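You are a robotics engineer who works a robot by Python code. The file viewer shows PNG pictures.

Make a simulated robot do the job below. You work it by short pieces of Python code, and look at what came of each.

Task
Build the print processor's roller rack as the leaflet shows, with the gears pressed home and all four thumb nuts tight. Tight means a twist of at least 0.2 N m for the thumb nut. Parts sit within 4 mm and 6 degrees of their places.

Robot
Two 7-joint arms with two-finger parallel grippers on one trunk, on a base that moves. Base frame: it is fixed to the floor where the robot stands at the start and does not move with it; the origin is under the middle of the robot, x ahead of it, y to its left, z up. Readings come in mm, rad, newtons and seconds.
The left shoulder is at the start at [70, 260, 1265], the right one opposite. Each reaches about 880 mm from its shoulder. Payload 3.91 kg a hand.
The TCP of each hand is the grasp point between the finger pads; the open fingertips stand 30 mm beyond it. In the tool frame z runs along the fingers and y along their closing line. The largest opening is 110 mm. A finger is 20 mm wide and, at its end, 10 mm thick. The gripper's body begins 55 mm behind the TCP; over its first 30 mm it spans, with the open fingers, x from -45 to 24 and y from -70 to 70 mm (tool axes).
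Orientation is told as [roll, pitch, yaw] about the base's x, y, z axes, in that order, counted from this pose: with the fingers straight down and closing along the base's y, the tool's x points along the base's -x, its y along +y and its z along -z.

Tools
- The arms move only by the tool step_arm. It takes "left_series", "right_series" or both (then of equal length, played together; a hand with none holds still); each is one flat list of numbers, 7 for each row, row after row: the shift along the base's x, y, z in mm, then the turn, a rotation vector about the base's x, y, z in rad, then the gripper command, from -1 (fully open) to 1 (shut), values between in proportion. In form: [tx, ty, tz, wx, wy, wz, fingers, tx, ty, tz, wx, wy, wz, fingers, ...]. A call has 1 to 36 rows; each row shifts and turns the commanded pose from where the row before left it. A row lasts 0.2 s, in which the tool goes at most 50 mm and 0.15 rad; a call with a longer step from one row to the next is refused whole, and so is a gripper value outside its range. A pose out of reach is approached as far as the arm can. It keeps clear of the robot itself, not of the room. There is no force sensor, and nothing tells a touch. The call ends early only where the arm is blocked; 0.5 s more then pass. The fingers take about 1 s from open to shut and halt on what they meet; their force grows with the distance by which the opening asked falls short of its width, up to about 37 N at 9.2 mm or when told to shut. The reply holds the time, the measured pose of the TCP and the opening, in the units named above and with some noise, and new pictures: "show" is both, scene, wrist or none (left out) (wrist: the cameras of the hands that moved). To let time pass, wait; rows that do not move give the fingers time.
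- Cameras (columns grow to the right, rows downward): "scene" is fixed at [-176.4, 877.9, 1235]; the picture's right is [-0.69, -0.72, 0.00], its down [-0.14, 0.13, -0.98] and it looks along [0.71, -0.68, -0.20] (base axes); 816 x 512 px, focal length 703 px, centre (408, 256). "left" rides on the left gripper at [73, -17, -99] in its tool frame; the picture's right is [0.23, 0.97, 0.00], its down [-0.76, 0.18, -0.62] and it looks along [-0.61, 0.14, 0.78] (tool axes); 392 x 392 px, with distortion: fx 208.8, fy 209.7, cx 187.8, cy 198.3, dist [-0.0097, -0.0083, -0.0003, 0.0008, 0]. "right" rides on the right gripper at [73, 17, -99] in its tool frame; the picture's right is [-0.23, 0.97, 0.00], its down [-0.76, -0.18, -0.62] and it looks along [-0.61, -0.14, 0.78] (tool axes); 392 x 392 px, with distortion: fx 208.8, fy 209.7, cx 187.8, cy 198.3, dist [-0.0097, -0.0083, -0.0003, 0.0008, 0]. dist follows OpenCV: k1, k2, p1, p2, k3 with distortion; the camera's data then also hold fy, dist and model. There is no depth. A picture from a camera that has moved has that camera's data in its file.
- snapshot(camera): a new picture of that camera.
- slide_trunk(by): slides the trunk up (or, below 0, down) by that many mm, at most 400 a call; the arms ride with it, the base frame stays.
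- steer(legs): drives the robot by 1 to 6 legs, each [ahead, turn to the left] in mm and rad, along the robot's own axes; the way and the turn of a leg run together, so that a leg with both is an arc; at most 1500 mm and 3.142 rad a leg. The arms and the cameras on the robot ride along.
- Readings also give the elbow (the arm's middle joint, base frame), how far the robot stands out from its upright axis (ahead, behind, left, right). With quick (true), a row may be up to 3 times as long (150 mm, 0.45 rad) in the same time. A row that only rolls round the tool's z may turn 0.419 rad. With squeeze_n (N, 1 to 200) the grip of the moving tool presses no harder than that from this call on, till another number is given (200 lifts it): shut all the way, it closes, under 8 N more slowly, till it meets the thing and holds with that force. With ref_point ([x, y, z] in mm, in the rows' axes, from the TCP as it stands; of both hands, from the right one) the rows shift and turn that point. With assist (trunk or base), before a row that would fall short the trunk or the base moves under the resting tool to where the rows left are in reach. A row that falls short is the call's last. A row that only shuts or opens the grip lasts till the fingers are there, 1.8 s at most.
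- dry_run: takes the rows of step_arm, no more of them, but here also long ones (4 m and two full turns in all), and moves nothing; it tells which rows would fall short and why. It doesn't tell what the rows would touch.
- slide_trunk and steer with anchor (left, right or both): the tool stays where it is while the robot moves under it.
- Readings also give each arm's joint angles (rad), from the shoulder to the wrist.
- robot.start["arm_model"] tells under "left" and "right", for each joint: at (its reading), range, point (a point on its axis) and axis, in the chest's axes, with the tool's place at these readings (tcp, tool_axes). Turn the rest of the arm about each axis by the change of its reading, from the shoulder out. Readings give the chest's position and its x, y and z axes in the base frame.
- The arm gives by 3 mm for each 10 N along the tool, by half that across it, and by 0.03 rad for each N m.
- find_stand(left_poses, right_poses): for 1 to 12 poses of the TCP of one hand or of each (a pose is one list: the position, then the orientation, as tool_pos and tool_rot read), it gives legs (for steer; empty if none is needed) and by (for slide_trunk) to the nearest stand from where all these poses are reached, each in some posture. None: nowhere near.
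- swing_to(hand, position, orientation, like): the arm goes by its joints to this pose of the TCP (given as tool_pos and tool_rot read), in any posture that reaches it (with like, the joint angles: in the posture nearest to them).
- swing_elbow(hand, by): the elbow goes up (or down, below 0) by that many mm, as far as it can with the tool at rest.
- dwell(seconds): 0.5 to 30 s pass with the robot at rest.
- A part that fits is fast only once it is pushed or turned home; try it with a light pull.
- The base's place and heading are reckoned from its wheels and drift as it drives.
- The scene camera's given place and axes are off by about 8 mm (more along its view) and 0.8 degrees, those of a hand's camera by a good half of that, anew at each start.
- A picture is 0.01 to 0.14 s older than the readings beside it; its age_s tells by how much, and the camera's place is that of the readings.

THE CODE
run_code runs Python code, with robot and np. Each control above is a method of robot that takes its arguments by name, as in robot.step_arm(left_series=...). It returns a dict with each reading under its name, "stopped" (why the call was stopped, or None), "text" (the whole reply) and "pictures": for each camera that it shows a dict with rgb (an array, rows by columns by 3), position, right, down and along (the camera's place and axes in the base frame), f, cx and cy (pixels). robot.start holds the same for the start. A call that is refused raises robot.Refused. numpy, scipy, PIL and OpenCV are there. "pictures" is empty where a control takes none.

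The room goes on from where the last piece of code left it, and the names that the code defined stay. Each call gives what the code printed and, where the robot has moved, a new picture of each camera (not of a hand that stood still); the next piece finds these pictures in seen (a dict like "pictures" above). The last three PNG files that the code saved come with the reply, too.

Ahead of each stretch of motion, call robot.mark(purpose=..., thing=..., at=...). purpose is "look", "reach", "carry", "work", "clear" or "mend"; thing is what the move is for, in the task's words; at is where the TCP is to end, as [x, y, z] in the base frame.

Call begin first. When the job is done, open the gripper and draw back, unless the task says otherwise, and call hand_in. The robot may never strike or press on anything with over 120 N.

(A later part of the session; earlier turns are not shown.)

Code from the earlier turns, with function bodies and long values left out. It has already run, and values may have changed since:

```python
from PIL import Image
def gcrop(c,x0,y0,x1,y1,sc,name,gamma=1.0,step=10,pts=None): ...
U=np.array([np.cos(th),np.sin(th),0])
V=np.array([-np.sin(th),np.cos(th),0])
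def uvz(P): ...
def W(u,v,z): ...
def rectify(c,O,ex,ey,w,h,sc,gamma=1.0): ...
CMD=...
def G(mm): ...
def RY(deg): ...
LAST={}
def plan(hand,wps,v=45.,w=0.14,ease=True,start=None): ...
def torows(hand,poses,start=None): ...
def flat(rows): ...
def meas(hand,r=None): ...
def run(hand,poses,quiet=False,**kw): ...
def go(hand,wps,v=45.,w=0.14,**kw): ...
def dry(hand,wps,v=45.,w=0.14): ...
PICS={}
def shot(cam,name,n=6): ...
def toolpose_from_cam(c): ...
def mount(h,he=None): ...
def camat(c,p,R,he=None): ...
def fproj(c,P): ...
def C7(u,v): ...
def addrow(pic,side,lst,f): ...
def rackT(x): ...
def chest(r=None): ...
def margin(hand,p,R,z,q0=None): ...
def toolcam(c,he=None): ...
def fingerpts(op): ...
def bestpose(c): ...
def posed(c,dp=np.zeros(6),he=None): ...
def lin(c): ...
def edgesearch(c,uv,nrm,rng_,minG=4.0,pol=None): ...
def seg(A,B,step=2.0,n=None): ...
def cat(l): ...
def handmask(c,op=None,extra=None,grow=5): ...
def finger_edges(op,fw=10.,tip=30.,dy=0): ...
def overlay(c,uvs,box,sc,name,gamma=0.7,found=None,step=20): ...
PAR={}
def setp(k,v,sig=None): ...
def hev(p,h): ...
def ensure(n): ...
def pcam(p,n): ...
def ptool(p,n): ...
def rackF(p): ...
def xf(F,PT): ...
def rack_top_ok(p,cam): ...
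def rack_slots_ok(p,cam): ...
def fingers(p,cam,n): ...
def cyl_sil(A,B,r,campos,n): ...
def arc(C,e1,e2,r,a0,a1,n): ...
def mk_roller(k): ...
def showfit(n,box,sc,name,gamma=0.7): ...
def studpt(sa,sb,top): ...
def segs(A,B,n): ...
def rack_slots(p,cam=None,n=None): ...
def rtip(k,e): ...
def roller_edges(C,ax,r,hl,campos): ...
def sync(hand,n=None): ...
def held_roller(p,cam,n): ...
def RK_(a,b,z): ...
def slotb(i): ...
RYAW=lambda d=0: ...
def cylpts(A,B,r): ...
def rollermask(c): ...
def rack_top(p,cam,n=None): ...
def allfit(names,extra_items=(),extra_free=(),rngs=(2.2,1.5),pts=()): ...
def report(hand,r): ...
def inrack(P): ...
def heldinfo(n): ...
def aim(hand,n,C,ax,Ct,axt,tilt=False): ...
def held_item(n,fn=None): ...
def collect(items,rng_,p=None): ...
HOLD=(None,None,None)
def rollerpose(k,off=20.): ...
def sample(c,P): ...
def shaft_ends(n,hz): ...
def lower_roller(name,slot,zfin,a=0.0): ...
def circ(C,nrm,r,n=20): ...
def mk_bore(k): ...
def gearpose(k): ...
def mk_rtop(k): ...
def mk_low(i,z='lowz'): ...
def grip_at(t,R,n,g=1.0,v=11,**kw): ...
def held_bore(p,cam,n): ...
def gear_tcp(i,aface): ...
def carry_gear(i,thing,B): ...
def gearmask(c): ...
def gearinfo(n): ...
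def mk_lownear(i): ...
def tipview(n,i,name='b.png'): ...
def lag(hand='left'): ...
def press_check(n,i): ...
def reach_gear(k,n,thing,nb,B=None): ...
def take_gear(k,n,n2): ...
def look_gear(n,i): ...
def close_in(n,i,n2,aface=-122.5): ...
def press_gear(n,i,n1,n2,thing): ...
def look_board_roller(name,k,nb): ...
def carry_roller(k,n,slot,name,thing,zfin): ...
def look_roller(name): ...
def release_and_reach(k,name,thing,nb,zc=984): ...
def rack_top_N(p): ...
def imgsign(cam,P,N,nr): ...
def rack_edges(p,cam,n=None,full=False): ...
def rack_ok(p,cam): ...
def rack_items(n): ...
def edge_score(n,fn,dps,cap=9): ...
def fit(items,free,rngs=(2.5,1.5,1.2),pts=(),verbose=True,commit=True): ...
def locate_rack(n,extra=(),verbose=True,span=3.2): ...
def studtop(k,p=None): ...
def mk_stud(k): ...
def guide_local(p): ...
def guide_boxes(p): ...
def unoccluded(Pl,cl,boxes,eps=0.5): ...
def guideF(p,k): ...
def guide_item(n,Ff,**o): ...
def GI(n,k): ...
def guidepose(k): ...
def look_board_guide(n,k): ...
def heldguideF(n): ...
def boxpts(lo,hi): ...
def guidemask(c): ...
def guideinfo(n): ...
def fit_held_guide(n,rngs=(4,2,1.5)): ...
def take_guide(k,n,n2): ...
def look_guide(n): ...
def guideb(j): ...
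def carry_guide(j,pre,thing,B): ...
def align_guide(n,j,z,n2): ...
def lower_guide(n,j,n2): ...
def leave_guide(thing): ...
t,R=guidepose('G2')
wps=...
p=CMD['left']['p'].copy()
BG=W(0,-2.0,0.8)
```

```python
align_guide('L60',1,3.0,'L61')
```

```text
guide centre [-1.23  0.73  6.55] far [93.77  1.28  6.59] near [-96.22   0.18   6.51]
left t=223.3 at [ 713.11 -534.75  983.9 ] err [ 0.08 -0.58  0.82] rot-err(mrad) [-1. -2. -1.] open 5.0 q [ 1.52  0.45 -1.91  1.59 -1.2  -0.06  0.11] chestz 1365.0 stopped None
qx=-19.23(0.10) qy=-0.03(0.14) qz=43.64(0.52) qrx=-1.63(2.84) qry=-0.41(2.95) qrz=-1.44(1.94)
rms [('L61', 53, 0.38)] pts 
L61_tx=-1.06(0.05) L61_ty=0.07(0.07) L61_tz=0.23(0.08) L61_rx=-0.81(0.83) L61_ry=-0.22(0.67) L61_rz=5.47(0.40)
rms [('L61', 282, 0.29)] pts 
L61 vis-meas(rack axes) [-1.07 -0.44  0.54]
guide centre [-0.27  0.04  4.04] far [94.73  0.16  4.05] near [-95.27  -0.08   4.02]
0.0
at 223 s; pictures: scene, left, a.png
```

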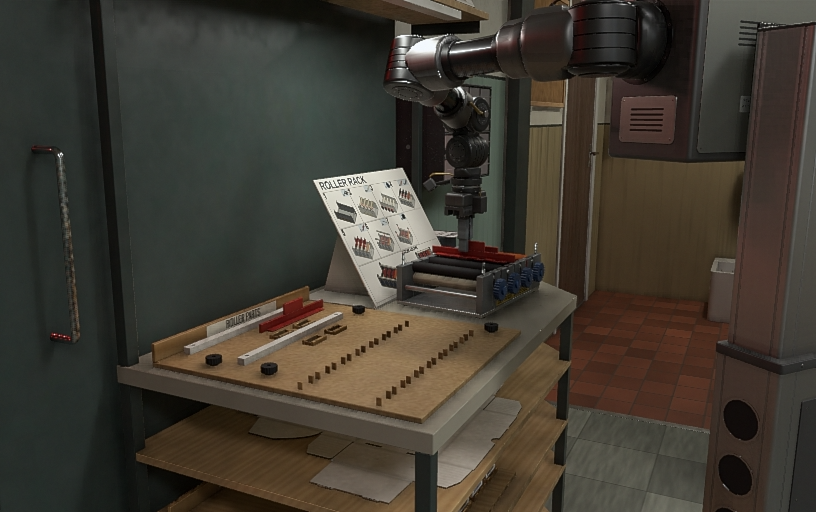

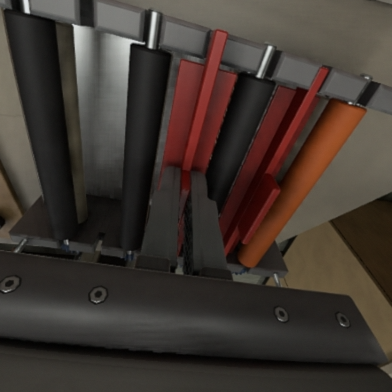

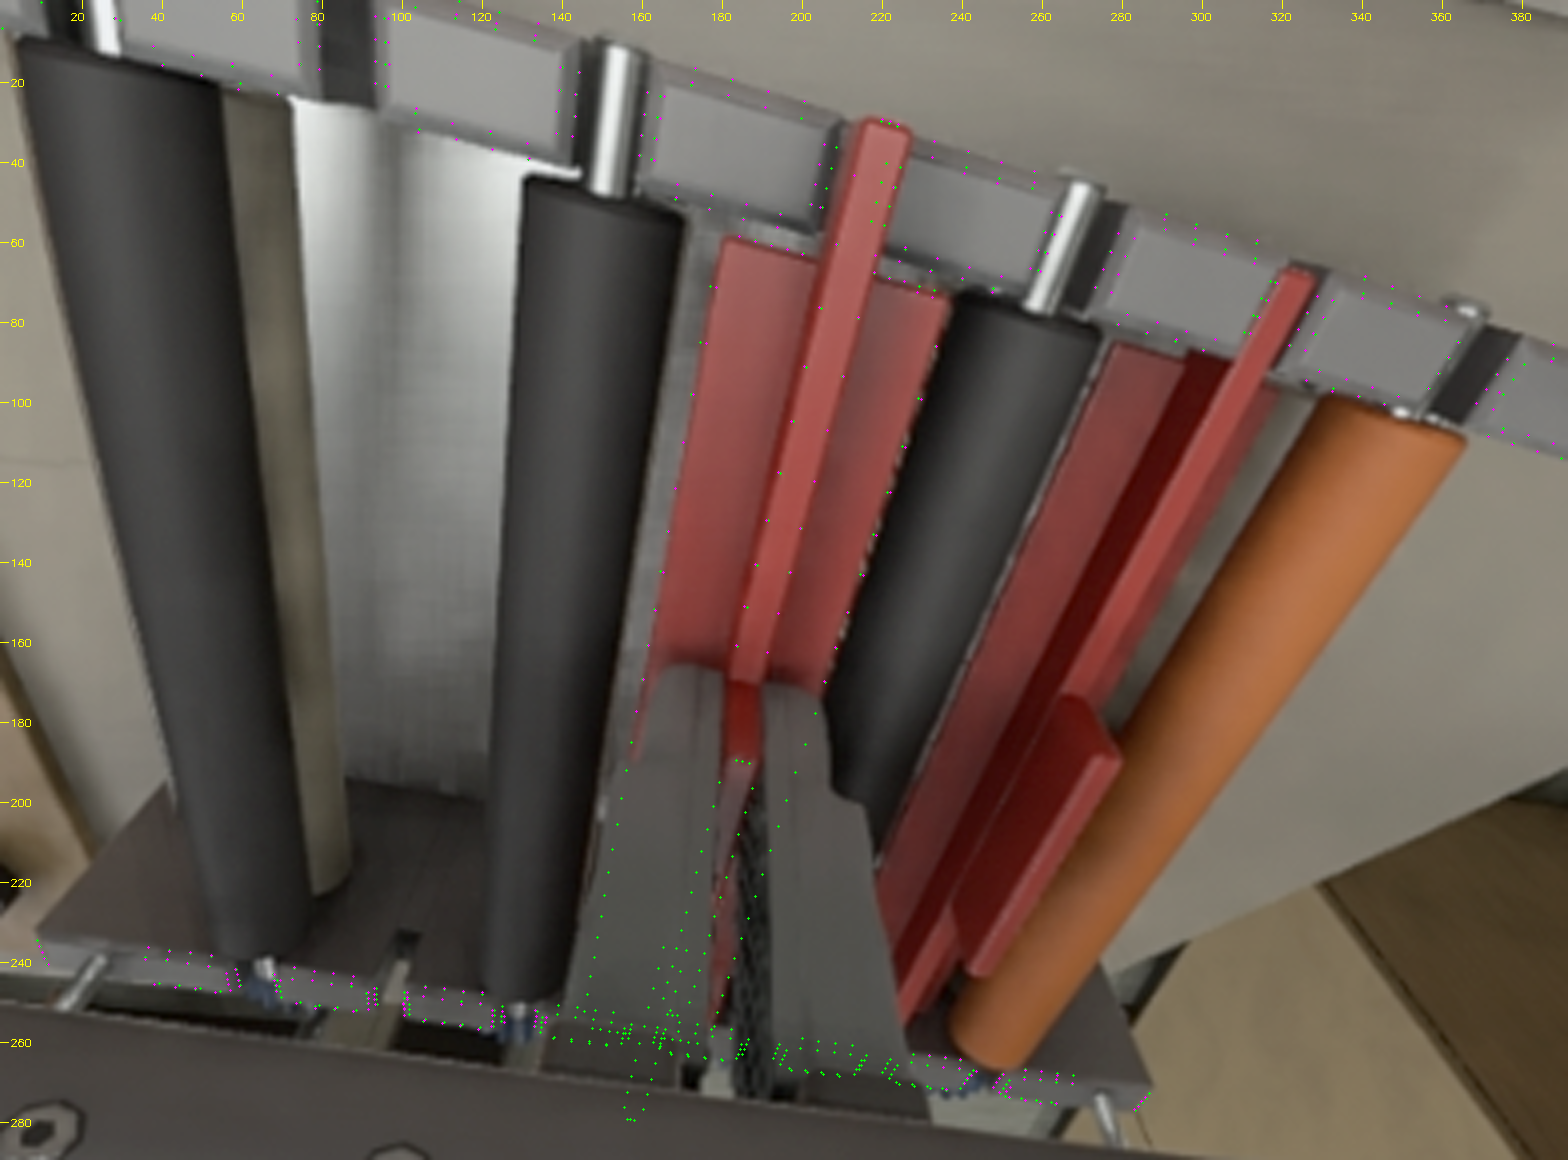

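```python
lower_guide('L61',1,'L62')
```

```text
guide centre [-0.27  0.04  4.04] far [94.73  0.16  4.05] near [-95.27  -0.08   4.02]
left t=224.4 at [ 713.09 -534.53  972.9 ] err [ 0.19 -0.31 -1.14] rot-err(mrad) [ 1. -2.  6.] open 5.0 q [ 1.5   0.45 -1.92  1.57 -1.19 -0.07  0.1 ] chestz 1365.0 stopped None
lag [ 0.14 -0.57  0.82] [ 0.22 -0.28 -1.14]
left t=225.9 at [ 711.95 -535.6   964.5 ] err [-0.94 -1.38  2.26] rot-err(mrad) [-3. -1.  2.] open 5.0 q [ 1.48  0.45 -1.92  1.56 -1.18 -0.08  0.09] chestz 1365.0 stopped None
lag [-0.8  -1.47  2.26]
qx=-19.50(0.11) qy=-0.02(0.14) qz=44.50(0.54) qrx=-0.01(2.86) qry=-0.53(2.95) qrz=-1.50(1.99)
rms [('L62', 53, 0.53)] pts 
L62_tx=-0.13(0.05) L62_ty=0.84(0.08) L62_tz=-0.60(0.16) L62_rx=-0.23(1.32) L62_ry=0.01(1.48) L62_rz=-0.70(0.58)
rms [('L62', 138, 0.33)] pts 
L62 vis-meas(rack axes) [ 0.07  0.58 -0.46]
guide centre [ -0.46   0.19 -17.23] far [ 94.54  -0.18 -17.2 ] near [-95.46   0.57 -17.25]
at 226 s; pictures: scene, left, a.png
```

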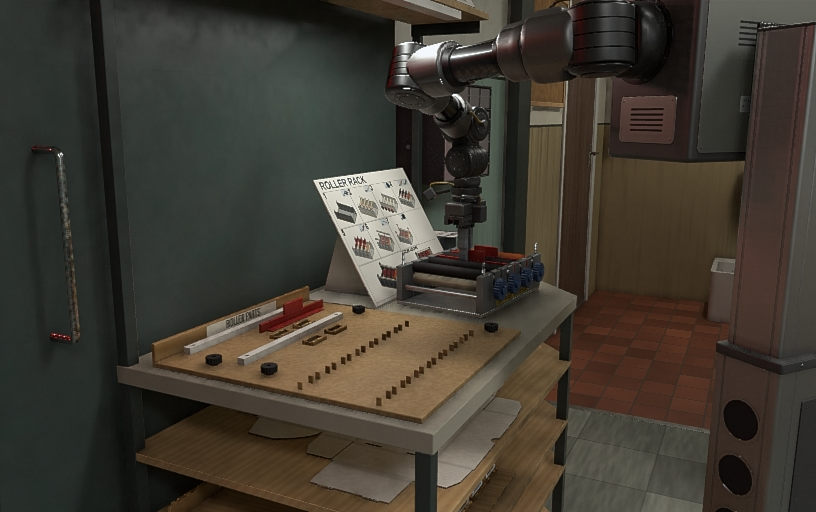

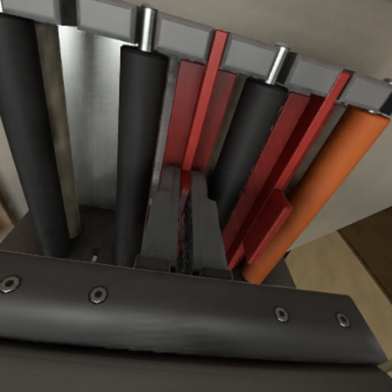

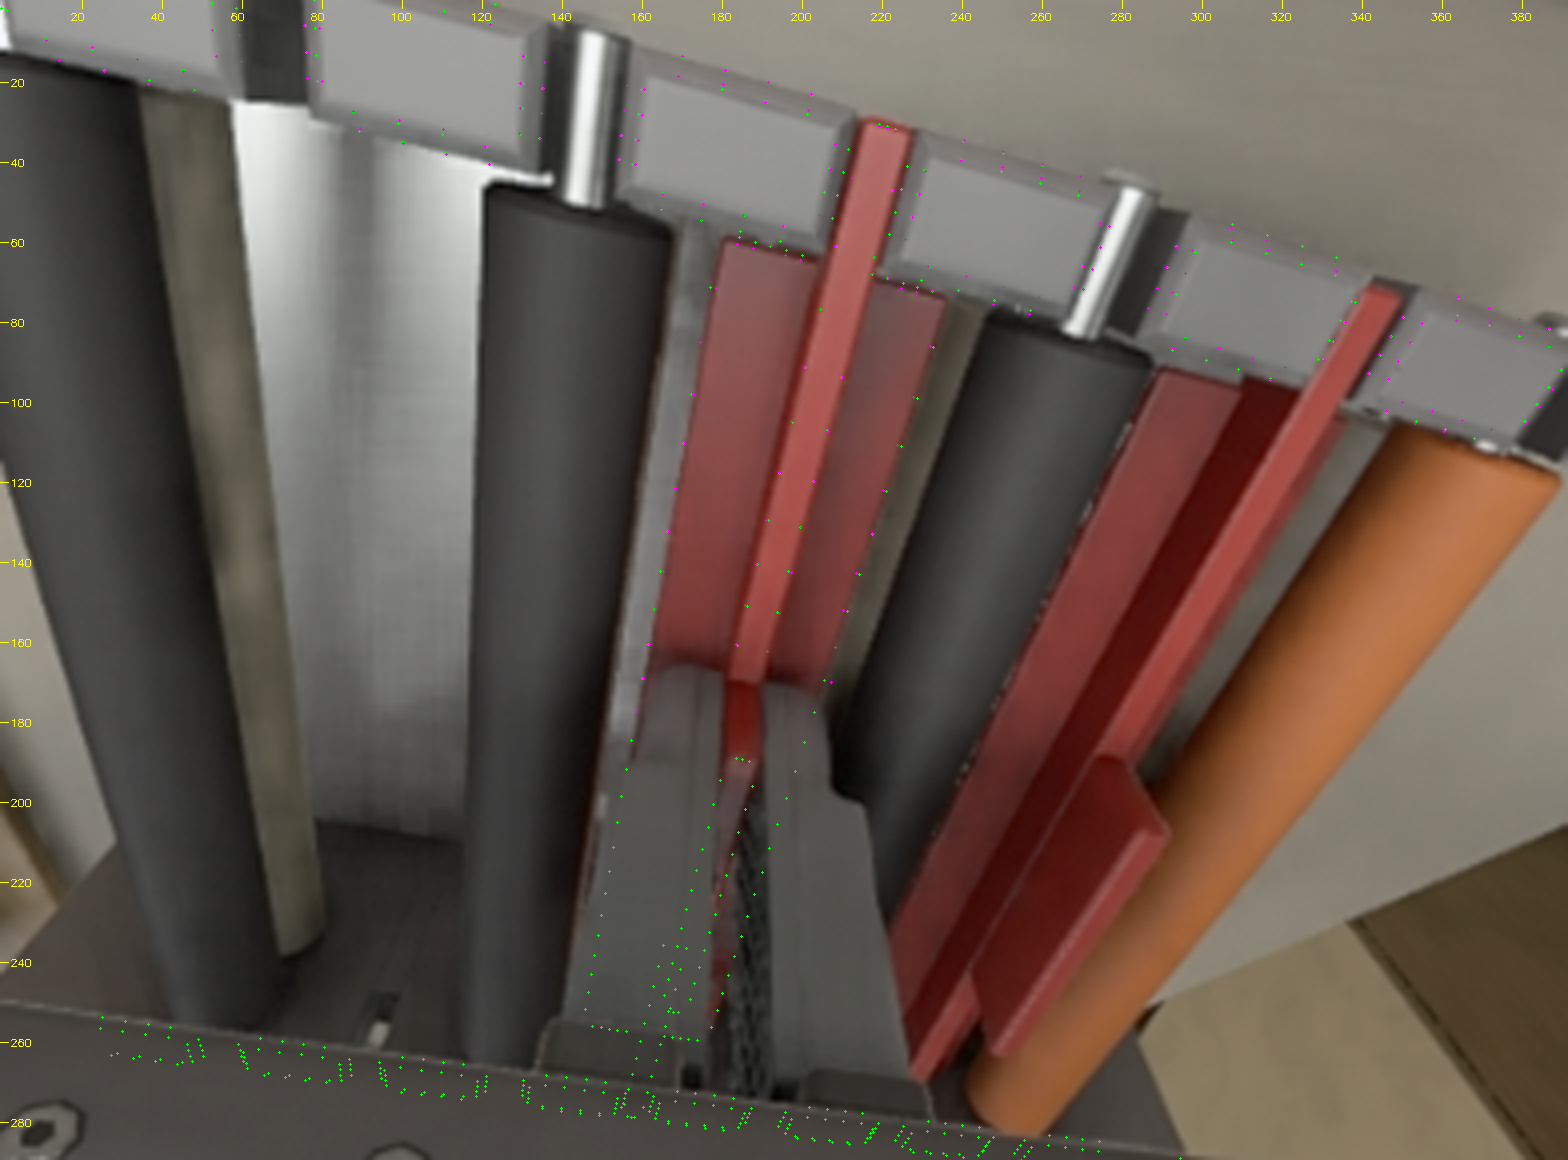

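```python
t,R=guidepose('G3'); print(uvz(t))
p=CMD['left']['p'].copy()
wps3=[(W(760,-370,1008),RY(-150),G(22)),(W(890,-200,990),RY(-97),None),(t+[0,0,48],R,None,35),(t+[0,0,34],None,None,12),HOLD]
print(dry('left',[(p+[0,0,45],None,None)]+wps3+[(t,None,None)]))
for P,y in [(t,-90),(W(962,-82,890),-90),(W(962,-82,890),-270),(W(962,-150,890),-90),(W(849,-82,890),-90),(W(886,83,888),-90),(W(784,76,888),-90),(W(558,-285,888),-180),(W(835,-277,888),-180)]:
    print(uvz(P),y,[margin('left',P,RY(y),z) for z in (1360,1320,1280)])
print(LAST['r']['text'])
```

```text
[ 926.43 -164.89  902.3 ]
every row is in reach
[ 926.43 -164.89  902.3 ] -90 [0.4, 0.4, 0.4]
[962. -82. 890.] -90 [0.3, 0.4, 0.4]
[962. -82. 890.] -270 [0.3, 0.3, 0.3]
[ 962. -150.  890.] -90 [0.4, 0.4, 0.4]
[849. -82. 890.] -90 [0.4, 0.4, 0.4]
[886.  83. 888.] -90 [0.4, 0.4, 0.4]
[784.  76. 888.] -90 [0.4, 0.4, 0.4]
[ 558. -285.  888.] -180 [0.2, 0.1, -1]
[ 835. -277.  888.] -180 [0.4, 0.4, 0.4]
clock: 225.9
left_tool_pos: [852.2, -259.8, 964.5]
left_tool_rot: [0.003, 0.001, -2.901]
left_opening: 5.0
left_joint angles: [1.478, 0.445, -1.922, 1.557, -1.176, -0.079, 0.087]
left_elbow: [797.8, -50.9, 1319.8]
right_tool_pos: [594.6, -526.6, 1227.3]
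right_tool_rot: [-0.002, 0.0, -0.306]
right_opening: 110.2
right_joint angles: [1.95, 0.34, -1.501, 2.342, -1.454, 0.391, -2.674]
right_elbow: [564.1, -762.3, 1503.3]
left joints allow a turn about the tool's z of: [3.316, -2.967]
trunk travel left (down, up): [-875.0, 65.0]
robot x, y, heading: [278.9, -302.4, -0.307]
stands out: [612.0, 284.0, 475.0, 426.0]
chest position: [280.1, -299.5, 1365.0]
chest axes: [[0.9533, -0.3019, -0.0002], [0.3019, 0.9533, -0.0001], [0.0002, 0.0, 1.0]]
at 226 s; pictures: scene
```

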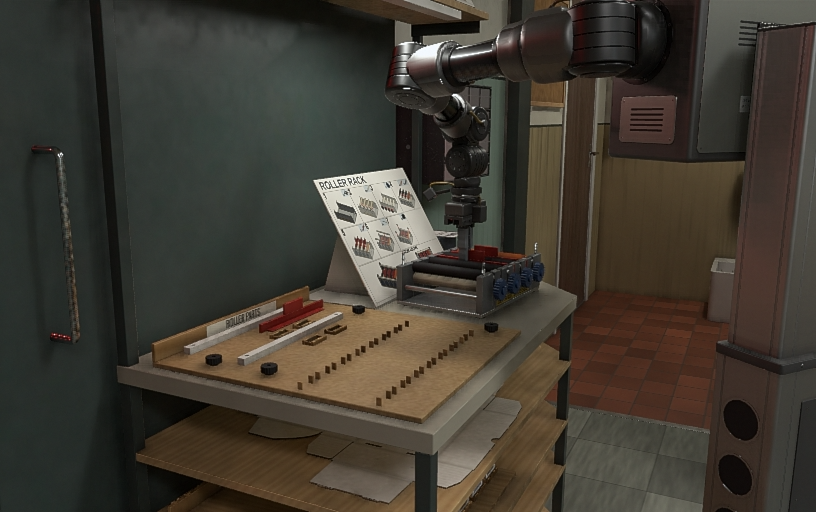

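```python
leave_guide('second guide')
robot.mark(purpose='reach',thing='third guide',at=list(t))
go('left',wps3)
look_board_guide('L63','G3')
```

```text
left t=231.3 at [ 923.99 -164.12  936.  ] err [-2.44  0.77 -0.3 ] rot-err(mrad) [-0. -2.  2.] open 22.4 q [ 1.41  1.07 -1.97  1.06 -1.05  0.18  0.71] chestz 1352.5 stopped None
G3u=927.07(0.07) G3v=-181.63(0.10) G3yaw=89.72(0.07)
rms [('L63', 115, 0.5)] pts 
tool-target [-3.1  -0.48 33.99]
at 231 s; pictures: scene, left, a.png
```

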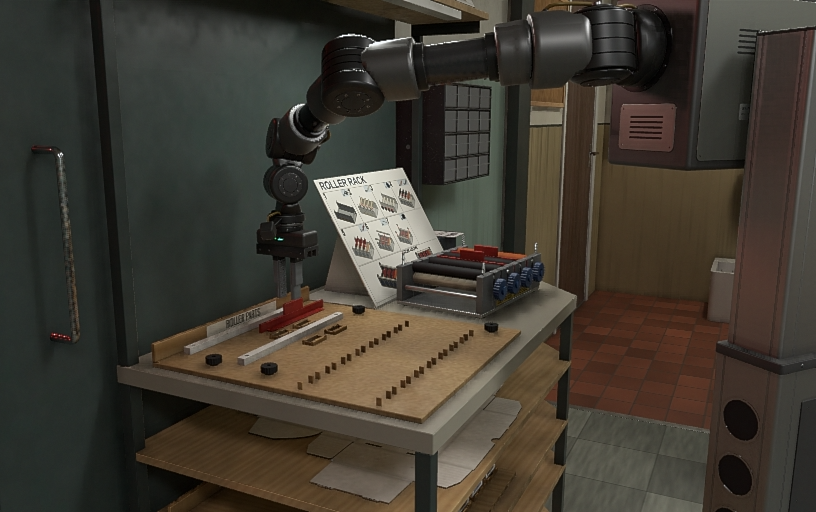

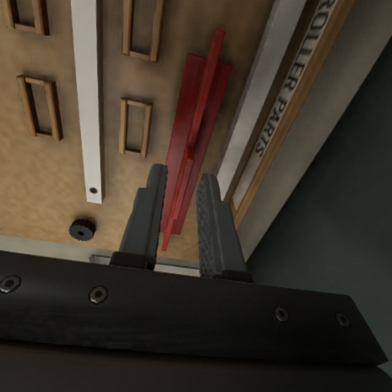

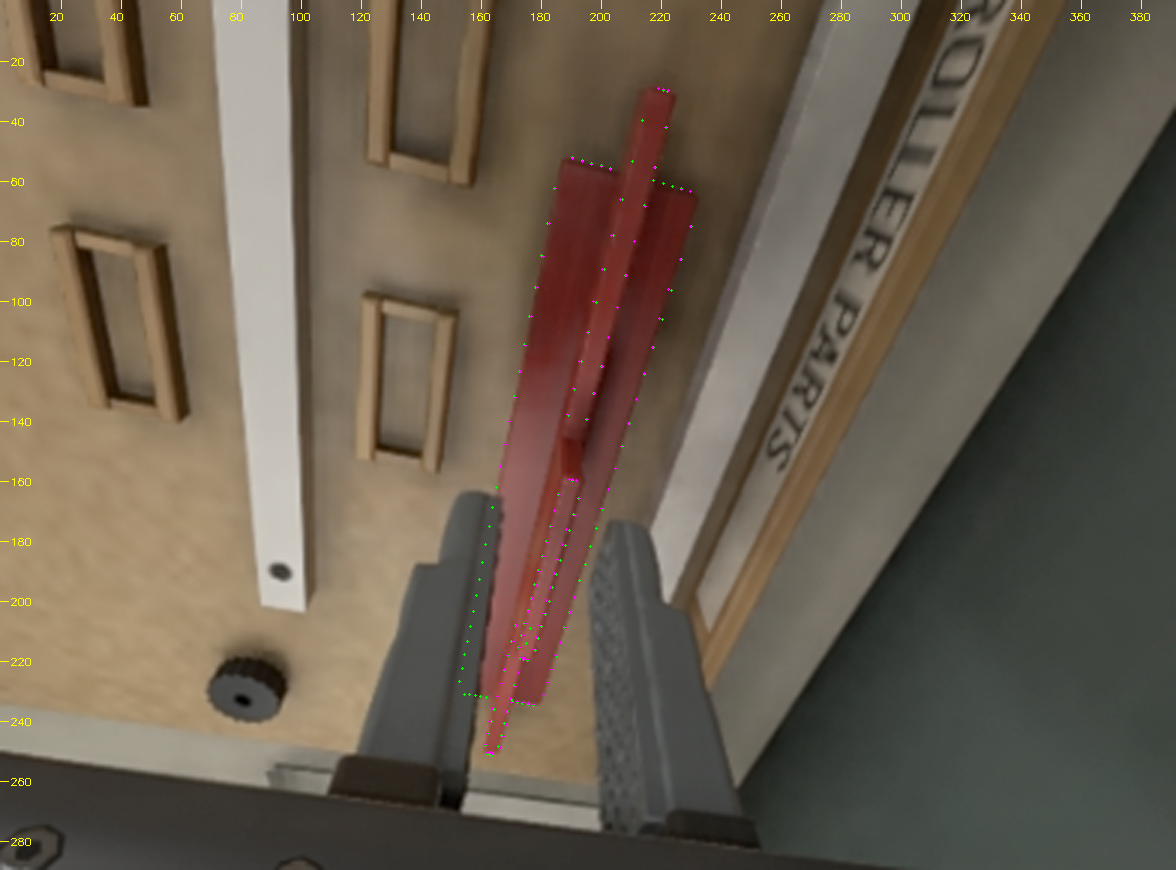

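```python
take_guide('G3','L63','L64'); showfit('L64',(0,0,392,290),3,'a.png')
```

```text
left t=233.7 at [ 926.61 -164.22  902.  ] err [-1.46  0.28  0.68] rot-err(mrad) [-0. -2.  3.] open 5.2 q [ 1.32  1.02 -1.97  0.97 -0.98  0.22  0.69] chestz 1352.5 stopped None
grip offset [-0.48 -0.58 -0.01]
expected [-18.04   0.63  44.14]
qx=-18.53(0.10) qy=-0.02(0.14) qz=44.12(0.54) qrx=0.60(2.92) qry=-0.34(2.95) qrz=-0.18(2.07)
rms [('L64', 42, 0.53)] pts
at 234 s; pictures: scene, left, a.png
```

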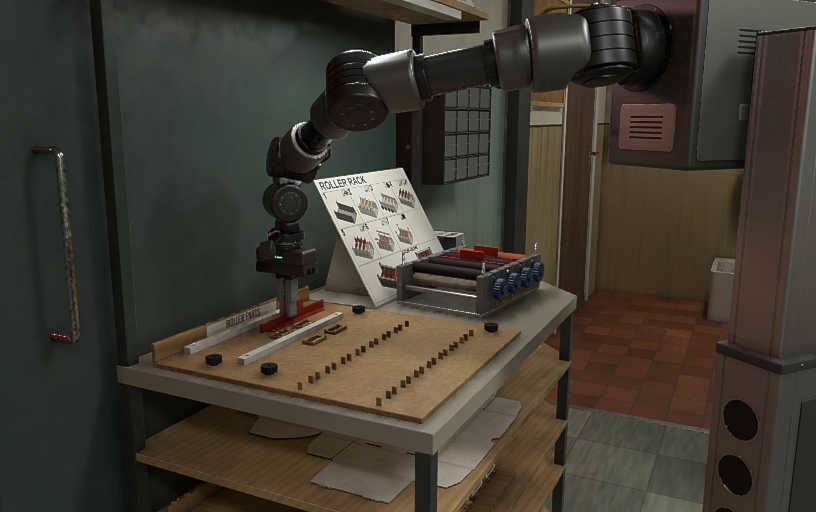

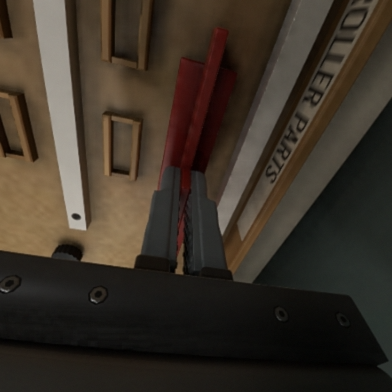

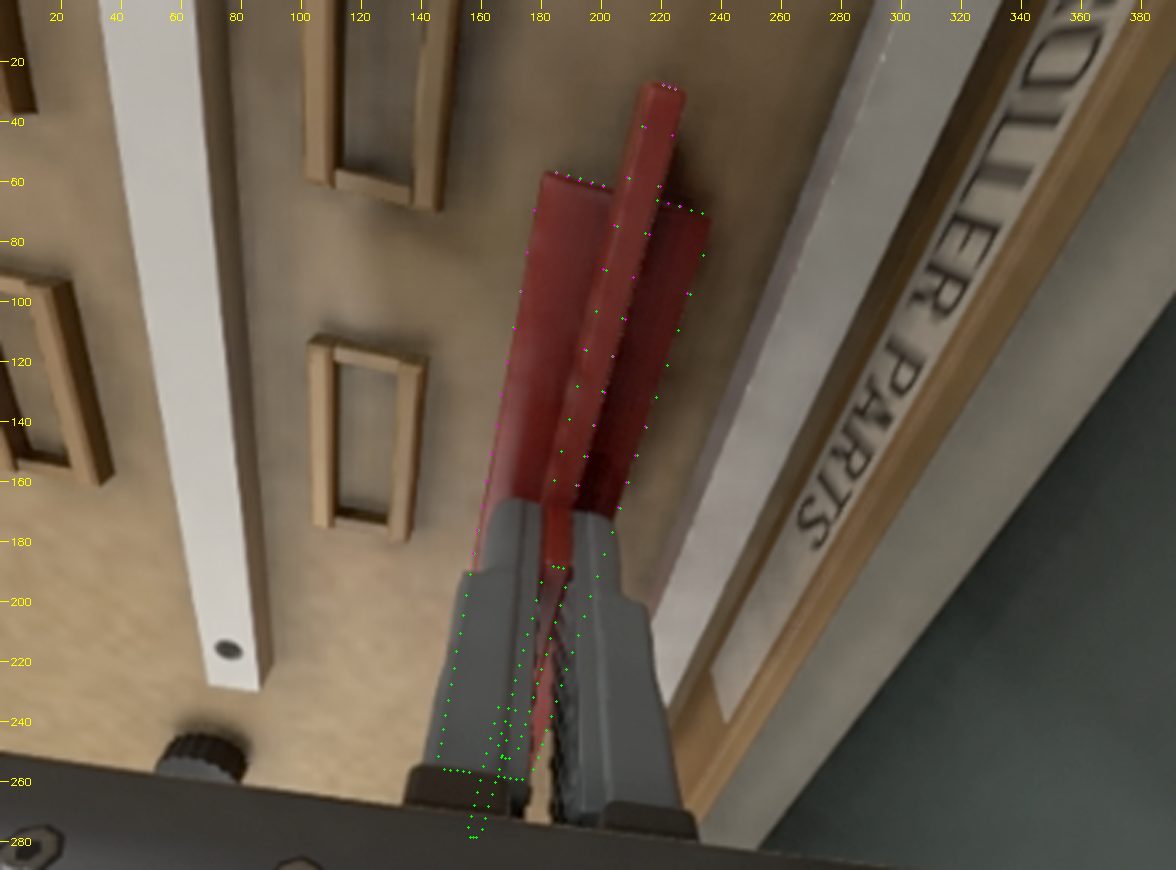

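```python
p=CMD['left']['p'].copy()
BG=W(-0.8,-1.3,0.6)
carry_guide(0,[(p+[0,0,8],None,None,8),(p+[0,0,40],None,None,32),(W(875,-180,982),RY(-112),None),(W(760,-290,1015),RY(-168),None)],'third guide',BG)
look_guide('L65'); print(guideb(0))
```

```text
every row is in reach
left t=238.8 at [ 717.01 -468.48  988.6 ] err [-2.13 -0.05  1.33] rot-err(mrad) [-4. -5.  6.] open 5.2 q [ 1.59  0.63 -1.94  1.81 -1.21 -0.08  0.15] chestz 1344.6 stopped None
qx=-18.64(0.09) qy=0.03(0.14) qz=44.16(0.55) qrx=-1.07(2.87) qry=-0.73(2.95) qrz=-1.95(1.96)
rms [('L65', 54, 0.38)] pts 
L65_tx=0.13(0.07) L65_ty=-0.03(0.08) L65_tz=0.03(0.13) L65_rx=0.47(0.88) L65_ry=-0.09(0.87) L65_rz=0.52(0.50)
rms [('L65', 249, 0.37)] pts 
L65 vis-meas(rack axes) [ 0.26  0.37 -0.22]
guide centre [-1.16 66.93  7.42] far [93.83 67.78  7.65] near [-96.16  66.09   7.18]
65.78425827312827
at 239 s; pictures: scene, left, a.png
```

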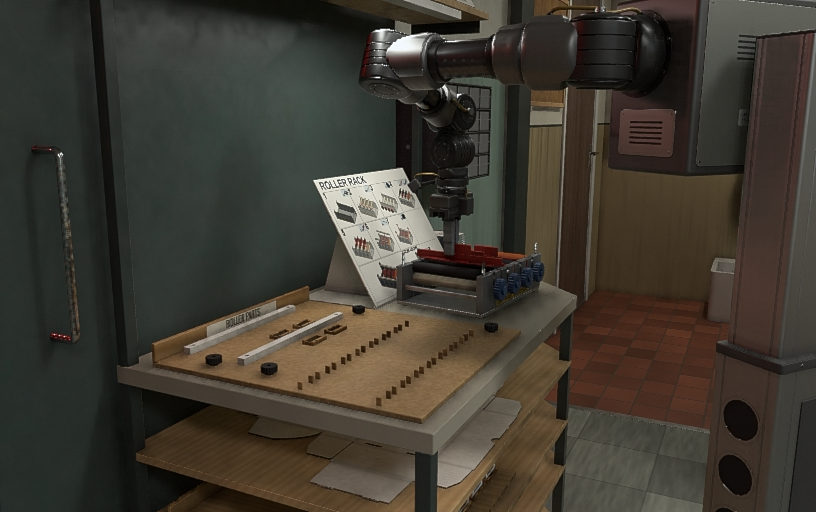

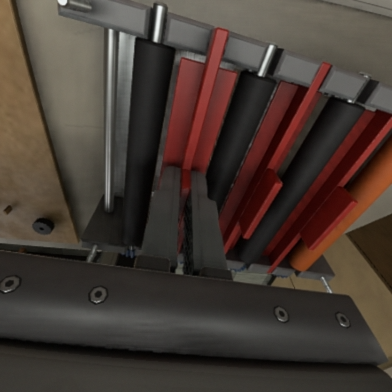

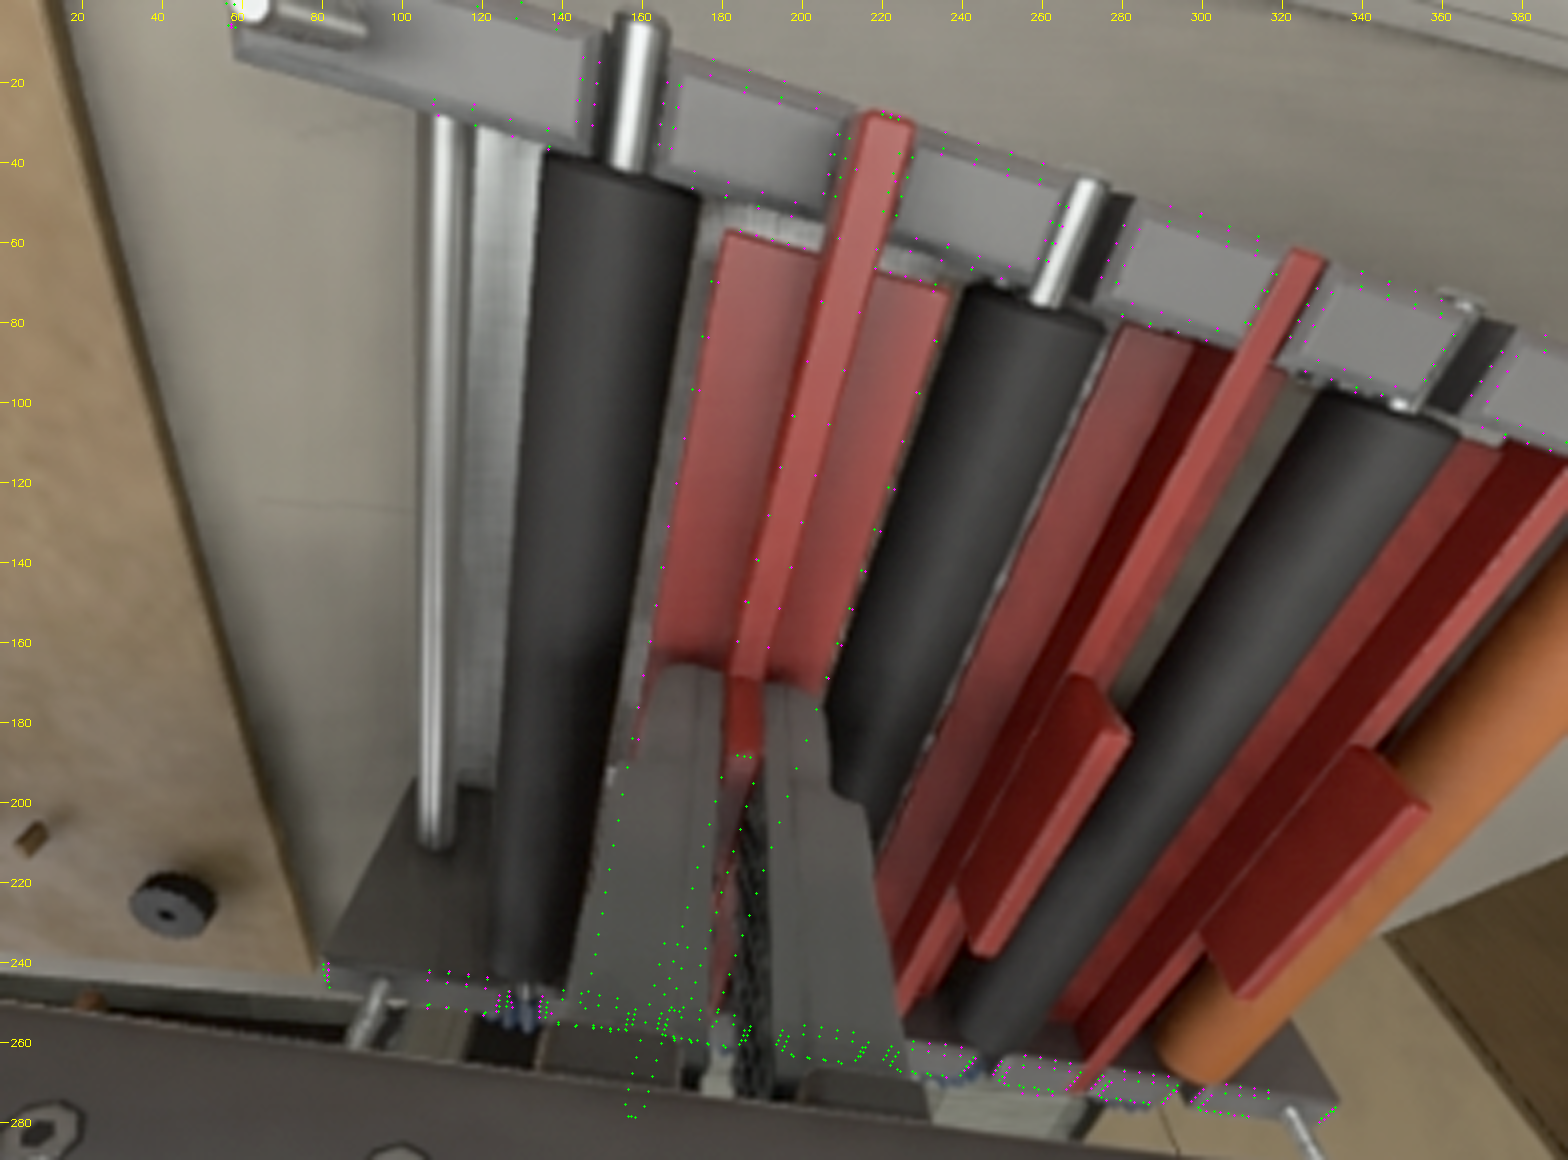

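```python
align_guide('L65',0,3.0,'L66')
O,R=heldguideF('L66')(PAR); e=[inrack(O+s*95*R[:,0])[1]-guideb(0) for s in(1,-1)]; ea=inrack(O)[0]
if max(np.abs(e))<0.8 and abs(ea)<1.0: lower_guide('L66',0,'L67')
```

```text
guide centre [-1.16 66.93  7.42] far [93.83 67.78  7.65] near [-96.16  66.09   7.18]
left t=239.5 at [ 717.81 -469.2   983.1 ] err [-2.05  0.63  0.24] rot-err(mrad) [ 6. -1.  5.] open 5.2 q [ 1.58  0.62 -1.95  1.79 -1.21 -0.07  0.14] chestz 1344.6 stopped None
qx=-18.63(0.09) qy=-0.02(0.13) qz=44.10(0.52) qrx=-1.08(2.83) qry=-0.61(2.95) qrz=-1.42(1.91)
rms [('L66', 54, 0.3)] pts 
L66_tx=0.09(0.06) L66_ty=-0.02(0.08) L66_tz=0.35(0.11) L66_rx=-0.72(0.84) L66_ry=0.34(0.82) L66_rz=1.20(0.49)
rms [('L66', 249, 0.3)] pts 
L66 vis-meas(rack axes) [-0.3  -0.63  1.  ]
guide centre [-1.08 65.86  3.29] far [93.92 65.87  3.02] near [-96.07  65.85   3.56]
65.78425827312827
at 239 s; pictures: scene, left, a.png
```

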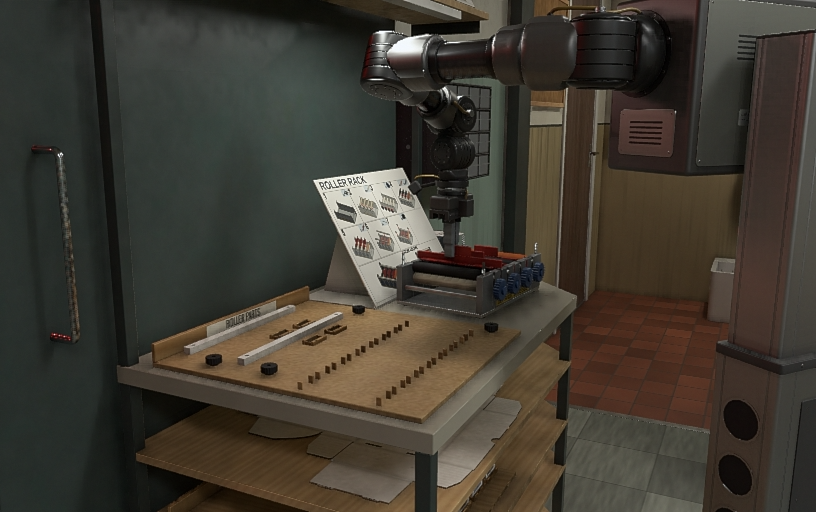

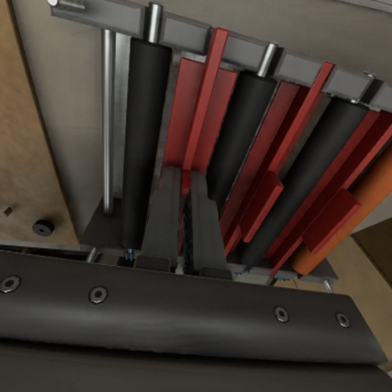

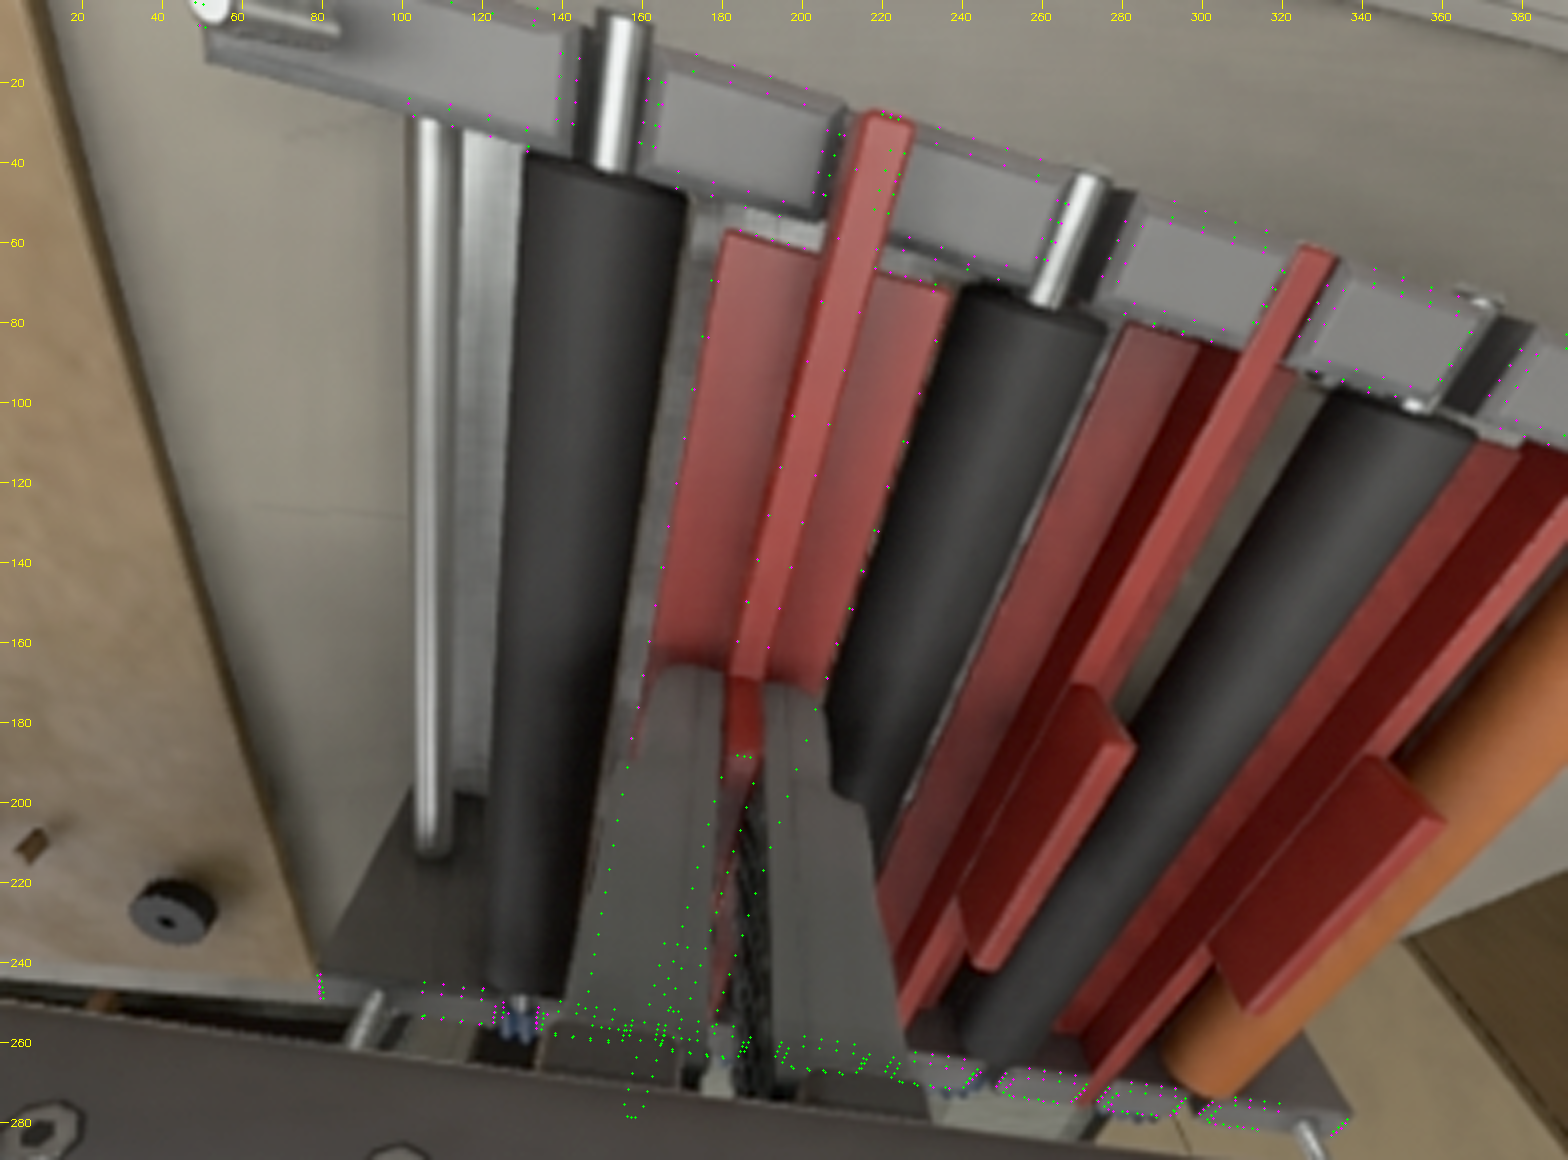

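```python
lower_guide('L66',0,'L67')
```

```text
guide centre [-1.08 65.86  3.29] far [93.92 65.87  3.02] near [-96.07  65.85   3.56]
left t=240.7 at [ 719.29 -469.53  976.  ] err [-1.24  0.45  1.43] rot-err(mrad) [ 6. -1.  5.] open 5.2 q [ 1.56  0.62 -1.95  1.78 -1.2  -0.08  0.12] chestz 1344.6 stopped None
lag [-2.1   0.42  0.24] [-1.28  0.32  1.43]
left t=241.8 at [ 720.2  -469.96  964.8 ] err [-0.33  0.02  2.03] rot-err(mrad) [ 6. -1.  5.] open 5.2 q [ 1.54  0.61 -1.96  1.75 -1.18 -0.1   0.11] chestz 1344.6 stopped None
lag [-0.33 -0.02  2.03]
qx=-18.86(0.09) qy=-0.02(0.13) qz=44.97(0.51) qrx=0.22(2.84) qry=-0.50(2.94) qrz=-0.76(1.87)
rms [('L67', 54, 0.3)] pts 
L67_tx=-0.37(0.06) L67_ty=0.02(0.09) L67_tz=-0.58(0.18) L67_rx=-0.50(1.40) L67_ry=-0.02(1.48) L67_rz=1.05(0.71)
rms [('L67', 124, 0.36)] pts 
L67 vis-meas(rack axes) [-1.12 -0.51 -0.75]
guide centre [  0.35  65.48 -17.63] far [ 95.35  65.46 -17.84] near [-94.65  65.5  -17.42]
at 242 s; pictures: scene, left, a.png
```

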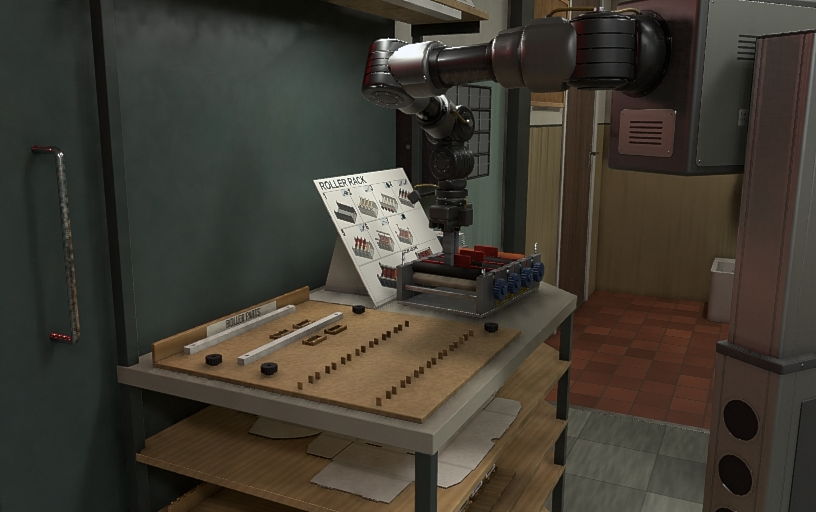

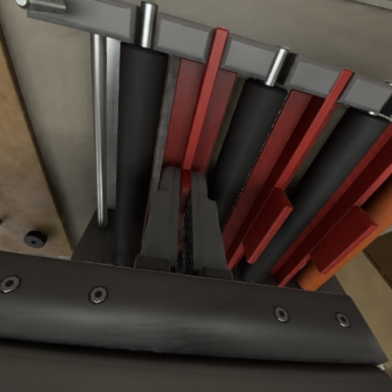

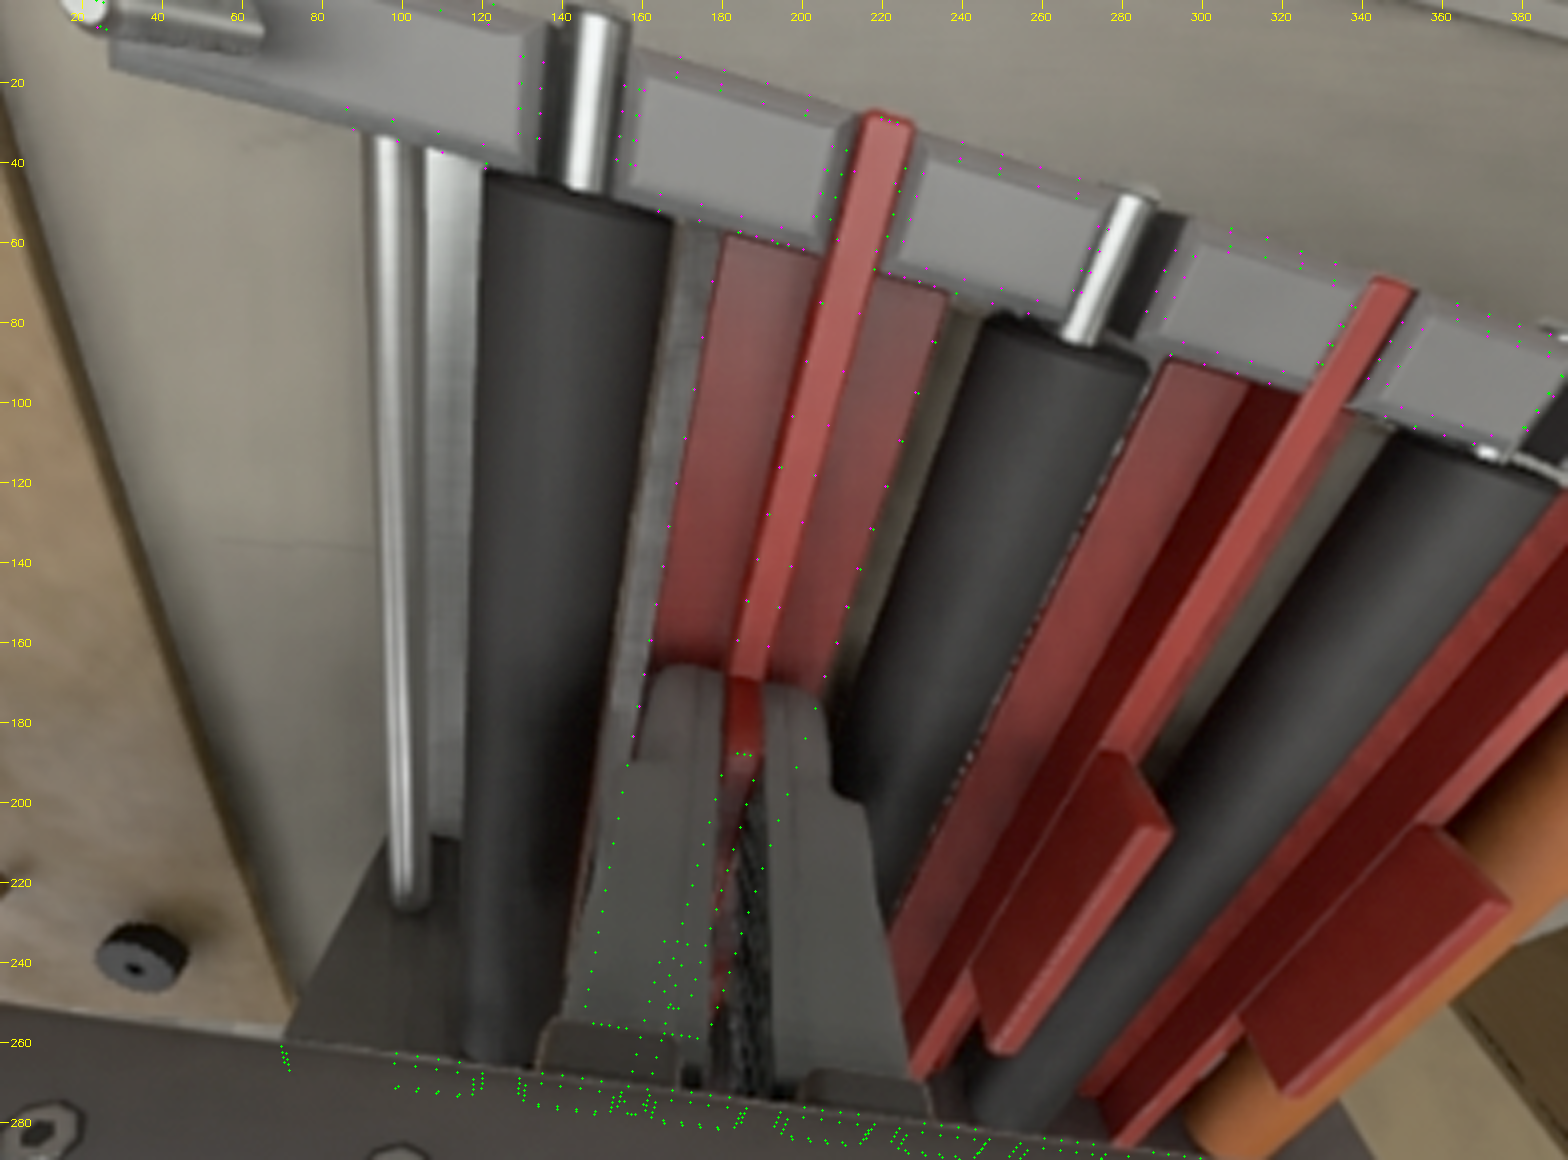

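```python
for n in ['L63','L64','L58']: ensure(n)
ims=[]
for n in ['L63','L64','L58','L39']:
    ims.append(rectify(pcam(PAR,n),W(1000,80,871),-V,-U,400,200,3,0.7))
Image.fromarray(np.vstack([np.hstack(ims[:1]),np.hstack(ims[1:2])])).save('a.png')
Image.fromarray(np.vstack([np.hstack(ims[2:3]),np.hstack(ims[3:4])])).save('b.png')
gcrop(PICS['L64'],200,0,392,290,5,'c.png',0.6)
for n in PICS:
    if PICS[n]['cam']=='left' and 'meas' in PICS[n]:
        p=uvz(PICS[n]['meas'][0])
        if p[1]>-300 and p[0]>750: print(n,p)
```

```text
L19 [ 817.66 -157.45  966.1 ]
L20 [ 805.15 -154.39  934.2 ]
L21 [ 805.01 -153.91  899.7 ]
L27 [808.24 -85.38 932.7 ]
L28 [807.91 -86.86 901.2 ]
L33 [ 874.29 -152.73  932.6 ]
L34 [ 874.4  -154.48  899.4 ]
L39 [877.64 -84.46 931.9 ]
L40 [874.15 -82.66 900.8 ]
L58 [ 772.67 -107.98  936.7 ]
L59 [ 773.94 -106.53  901.8 ]
L63 [ 923.99 -164.12  936.  ]
L64 [ 926.61 -164.22  902.  ]
at 242 s; pictures: a.png, b.png, c.png
```

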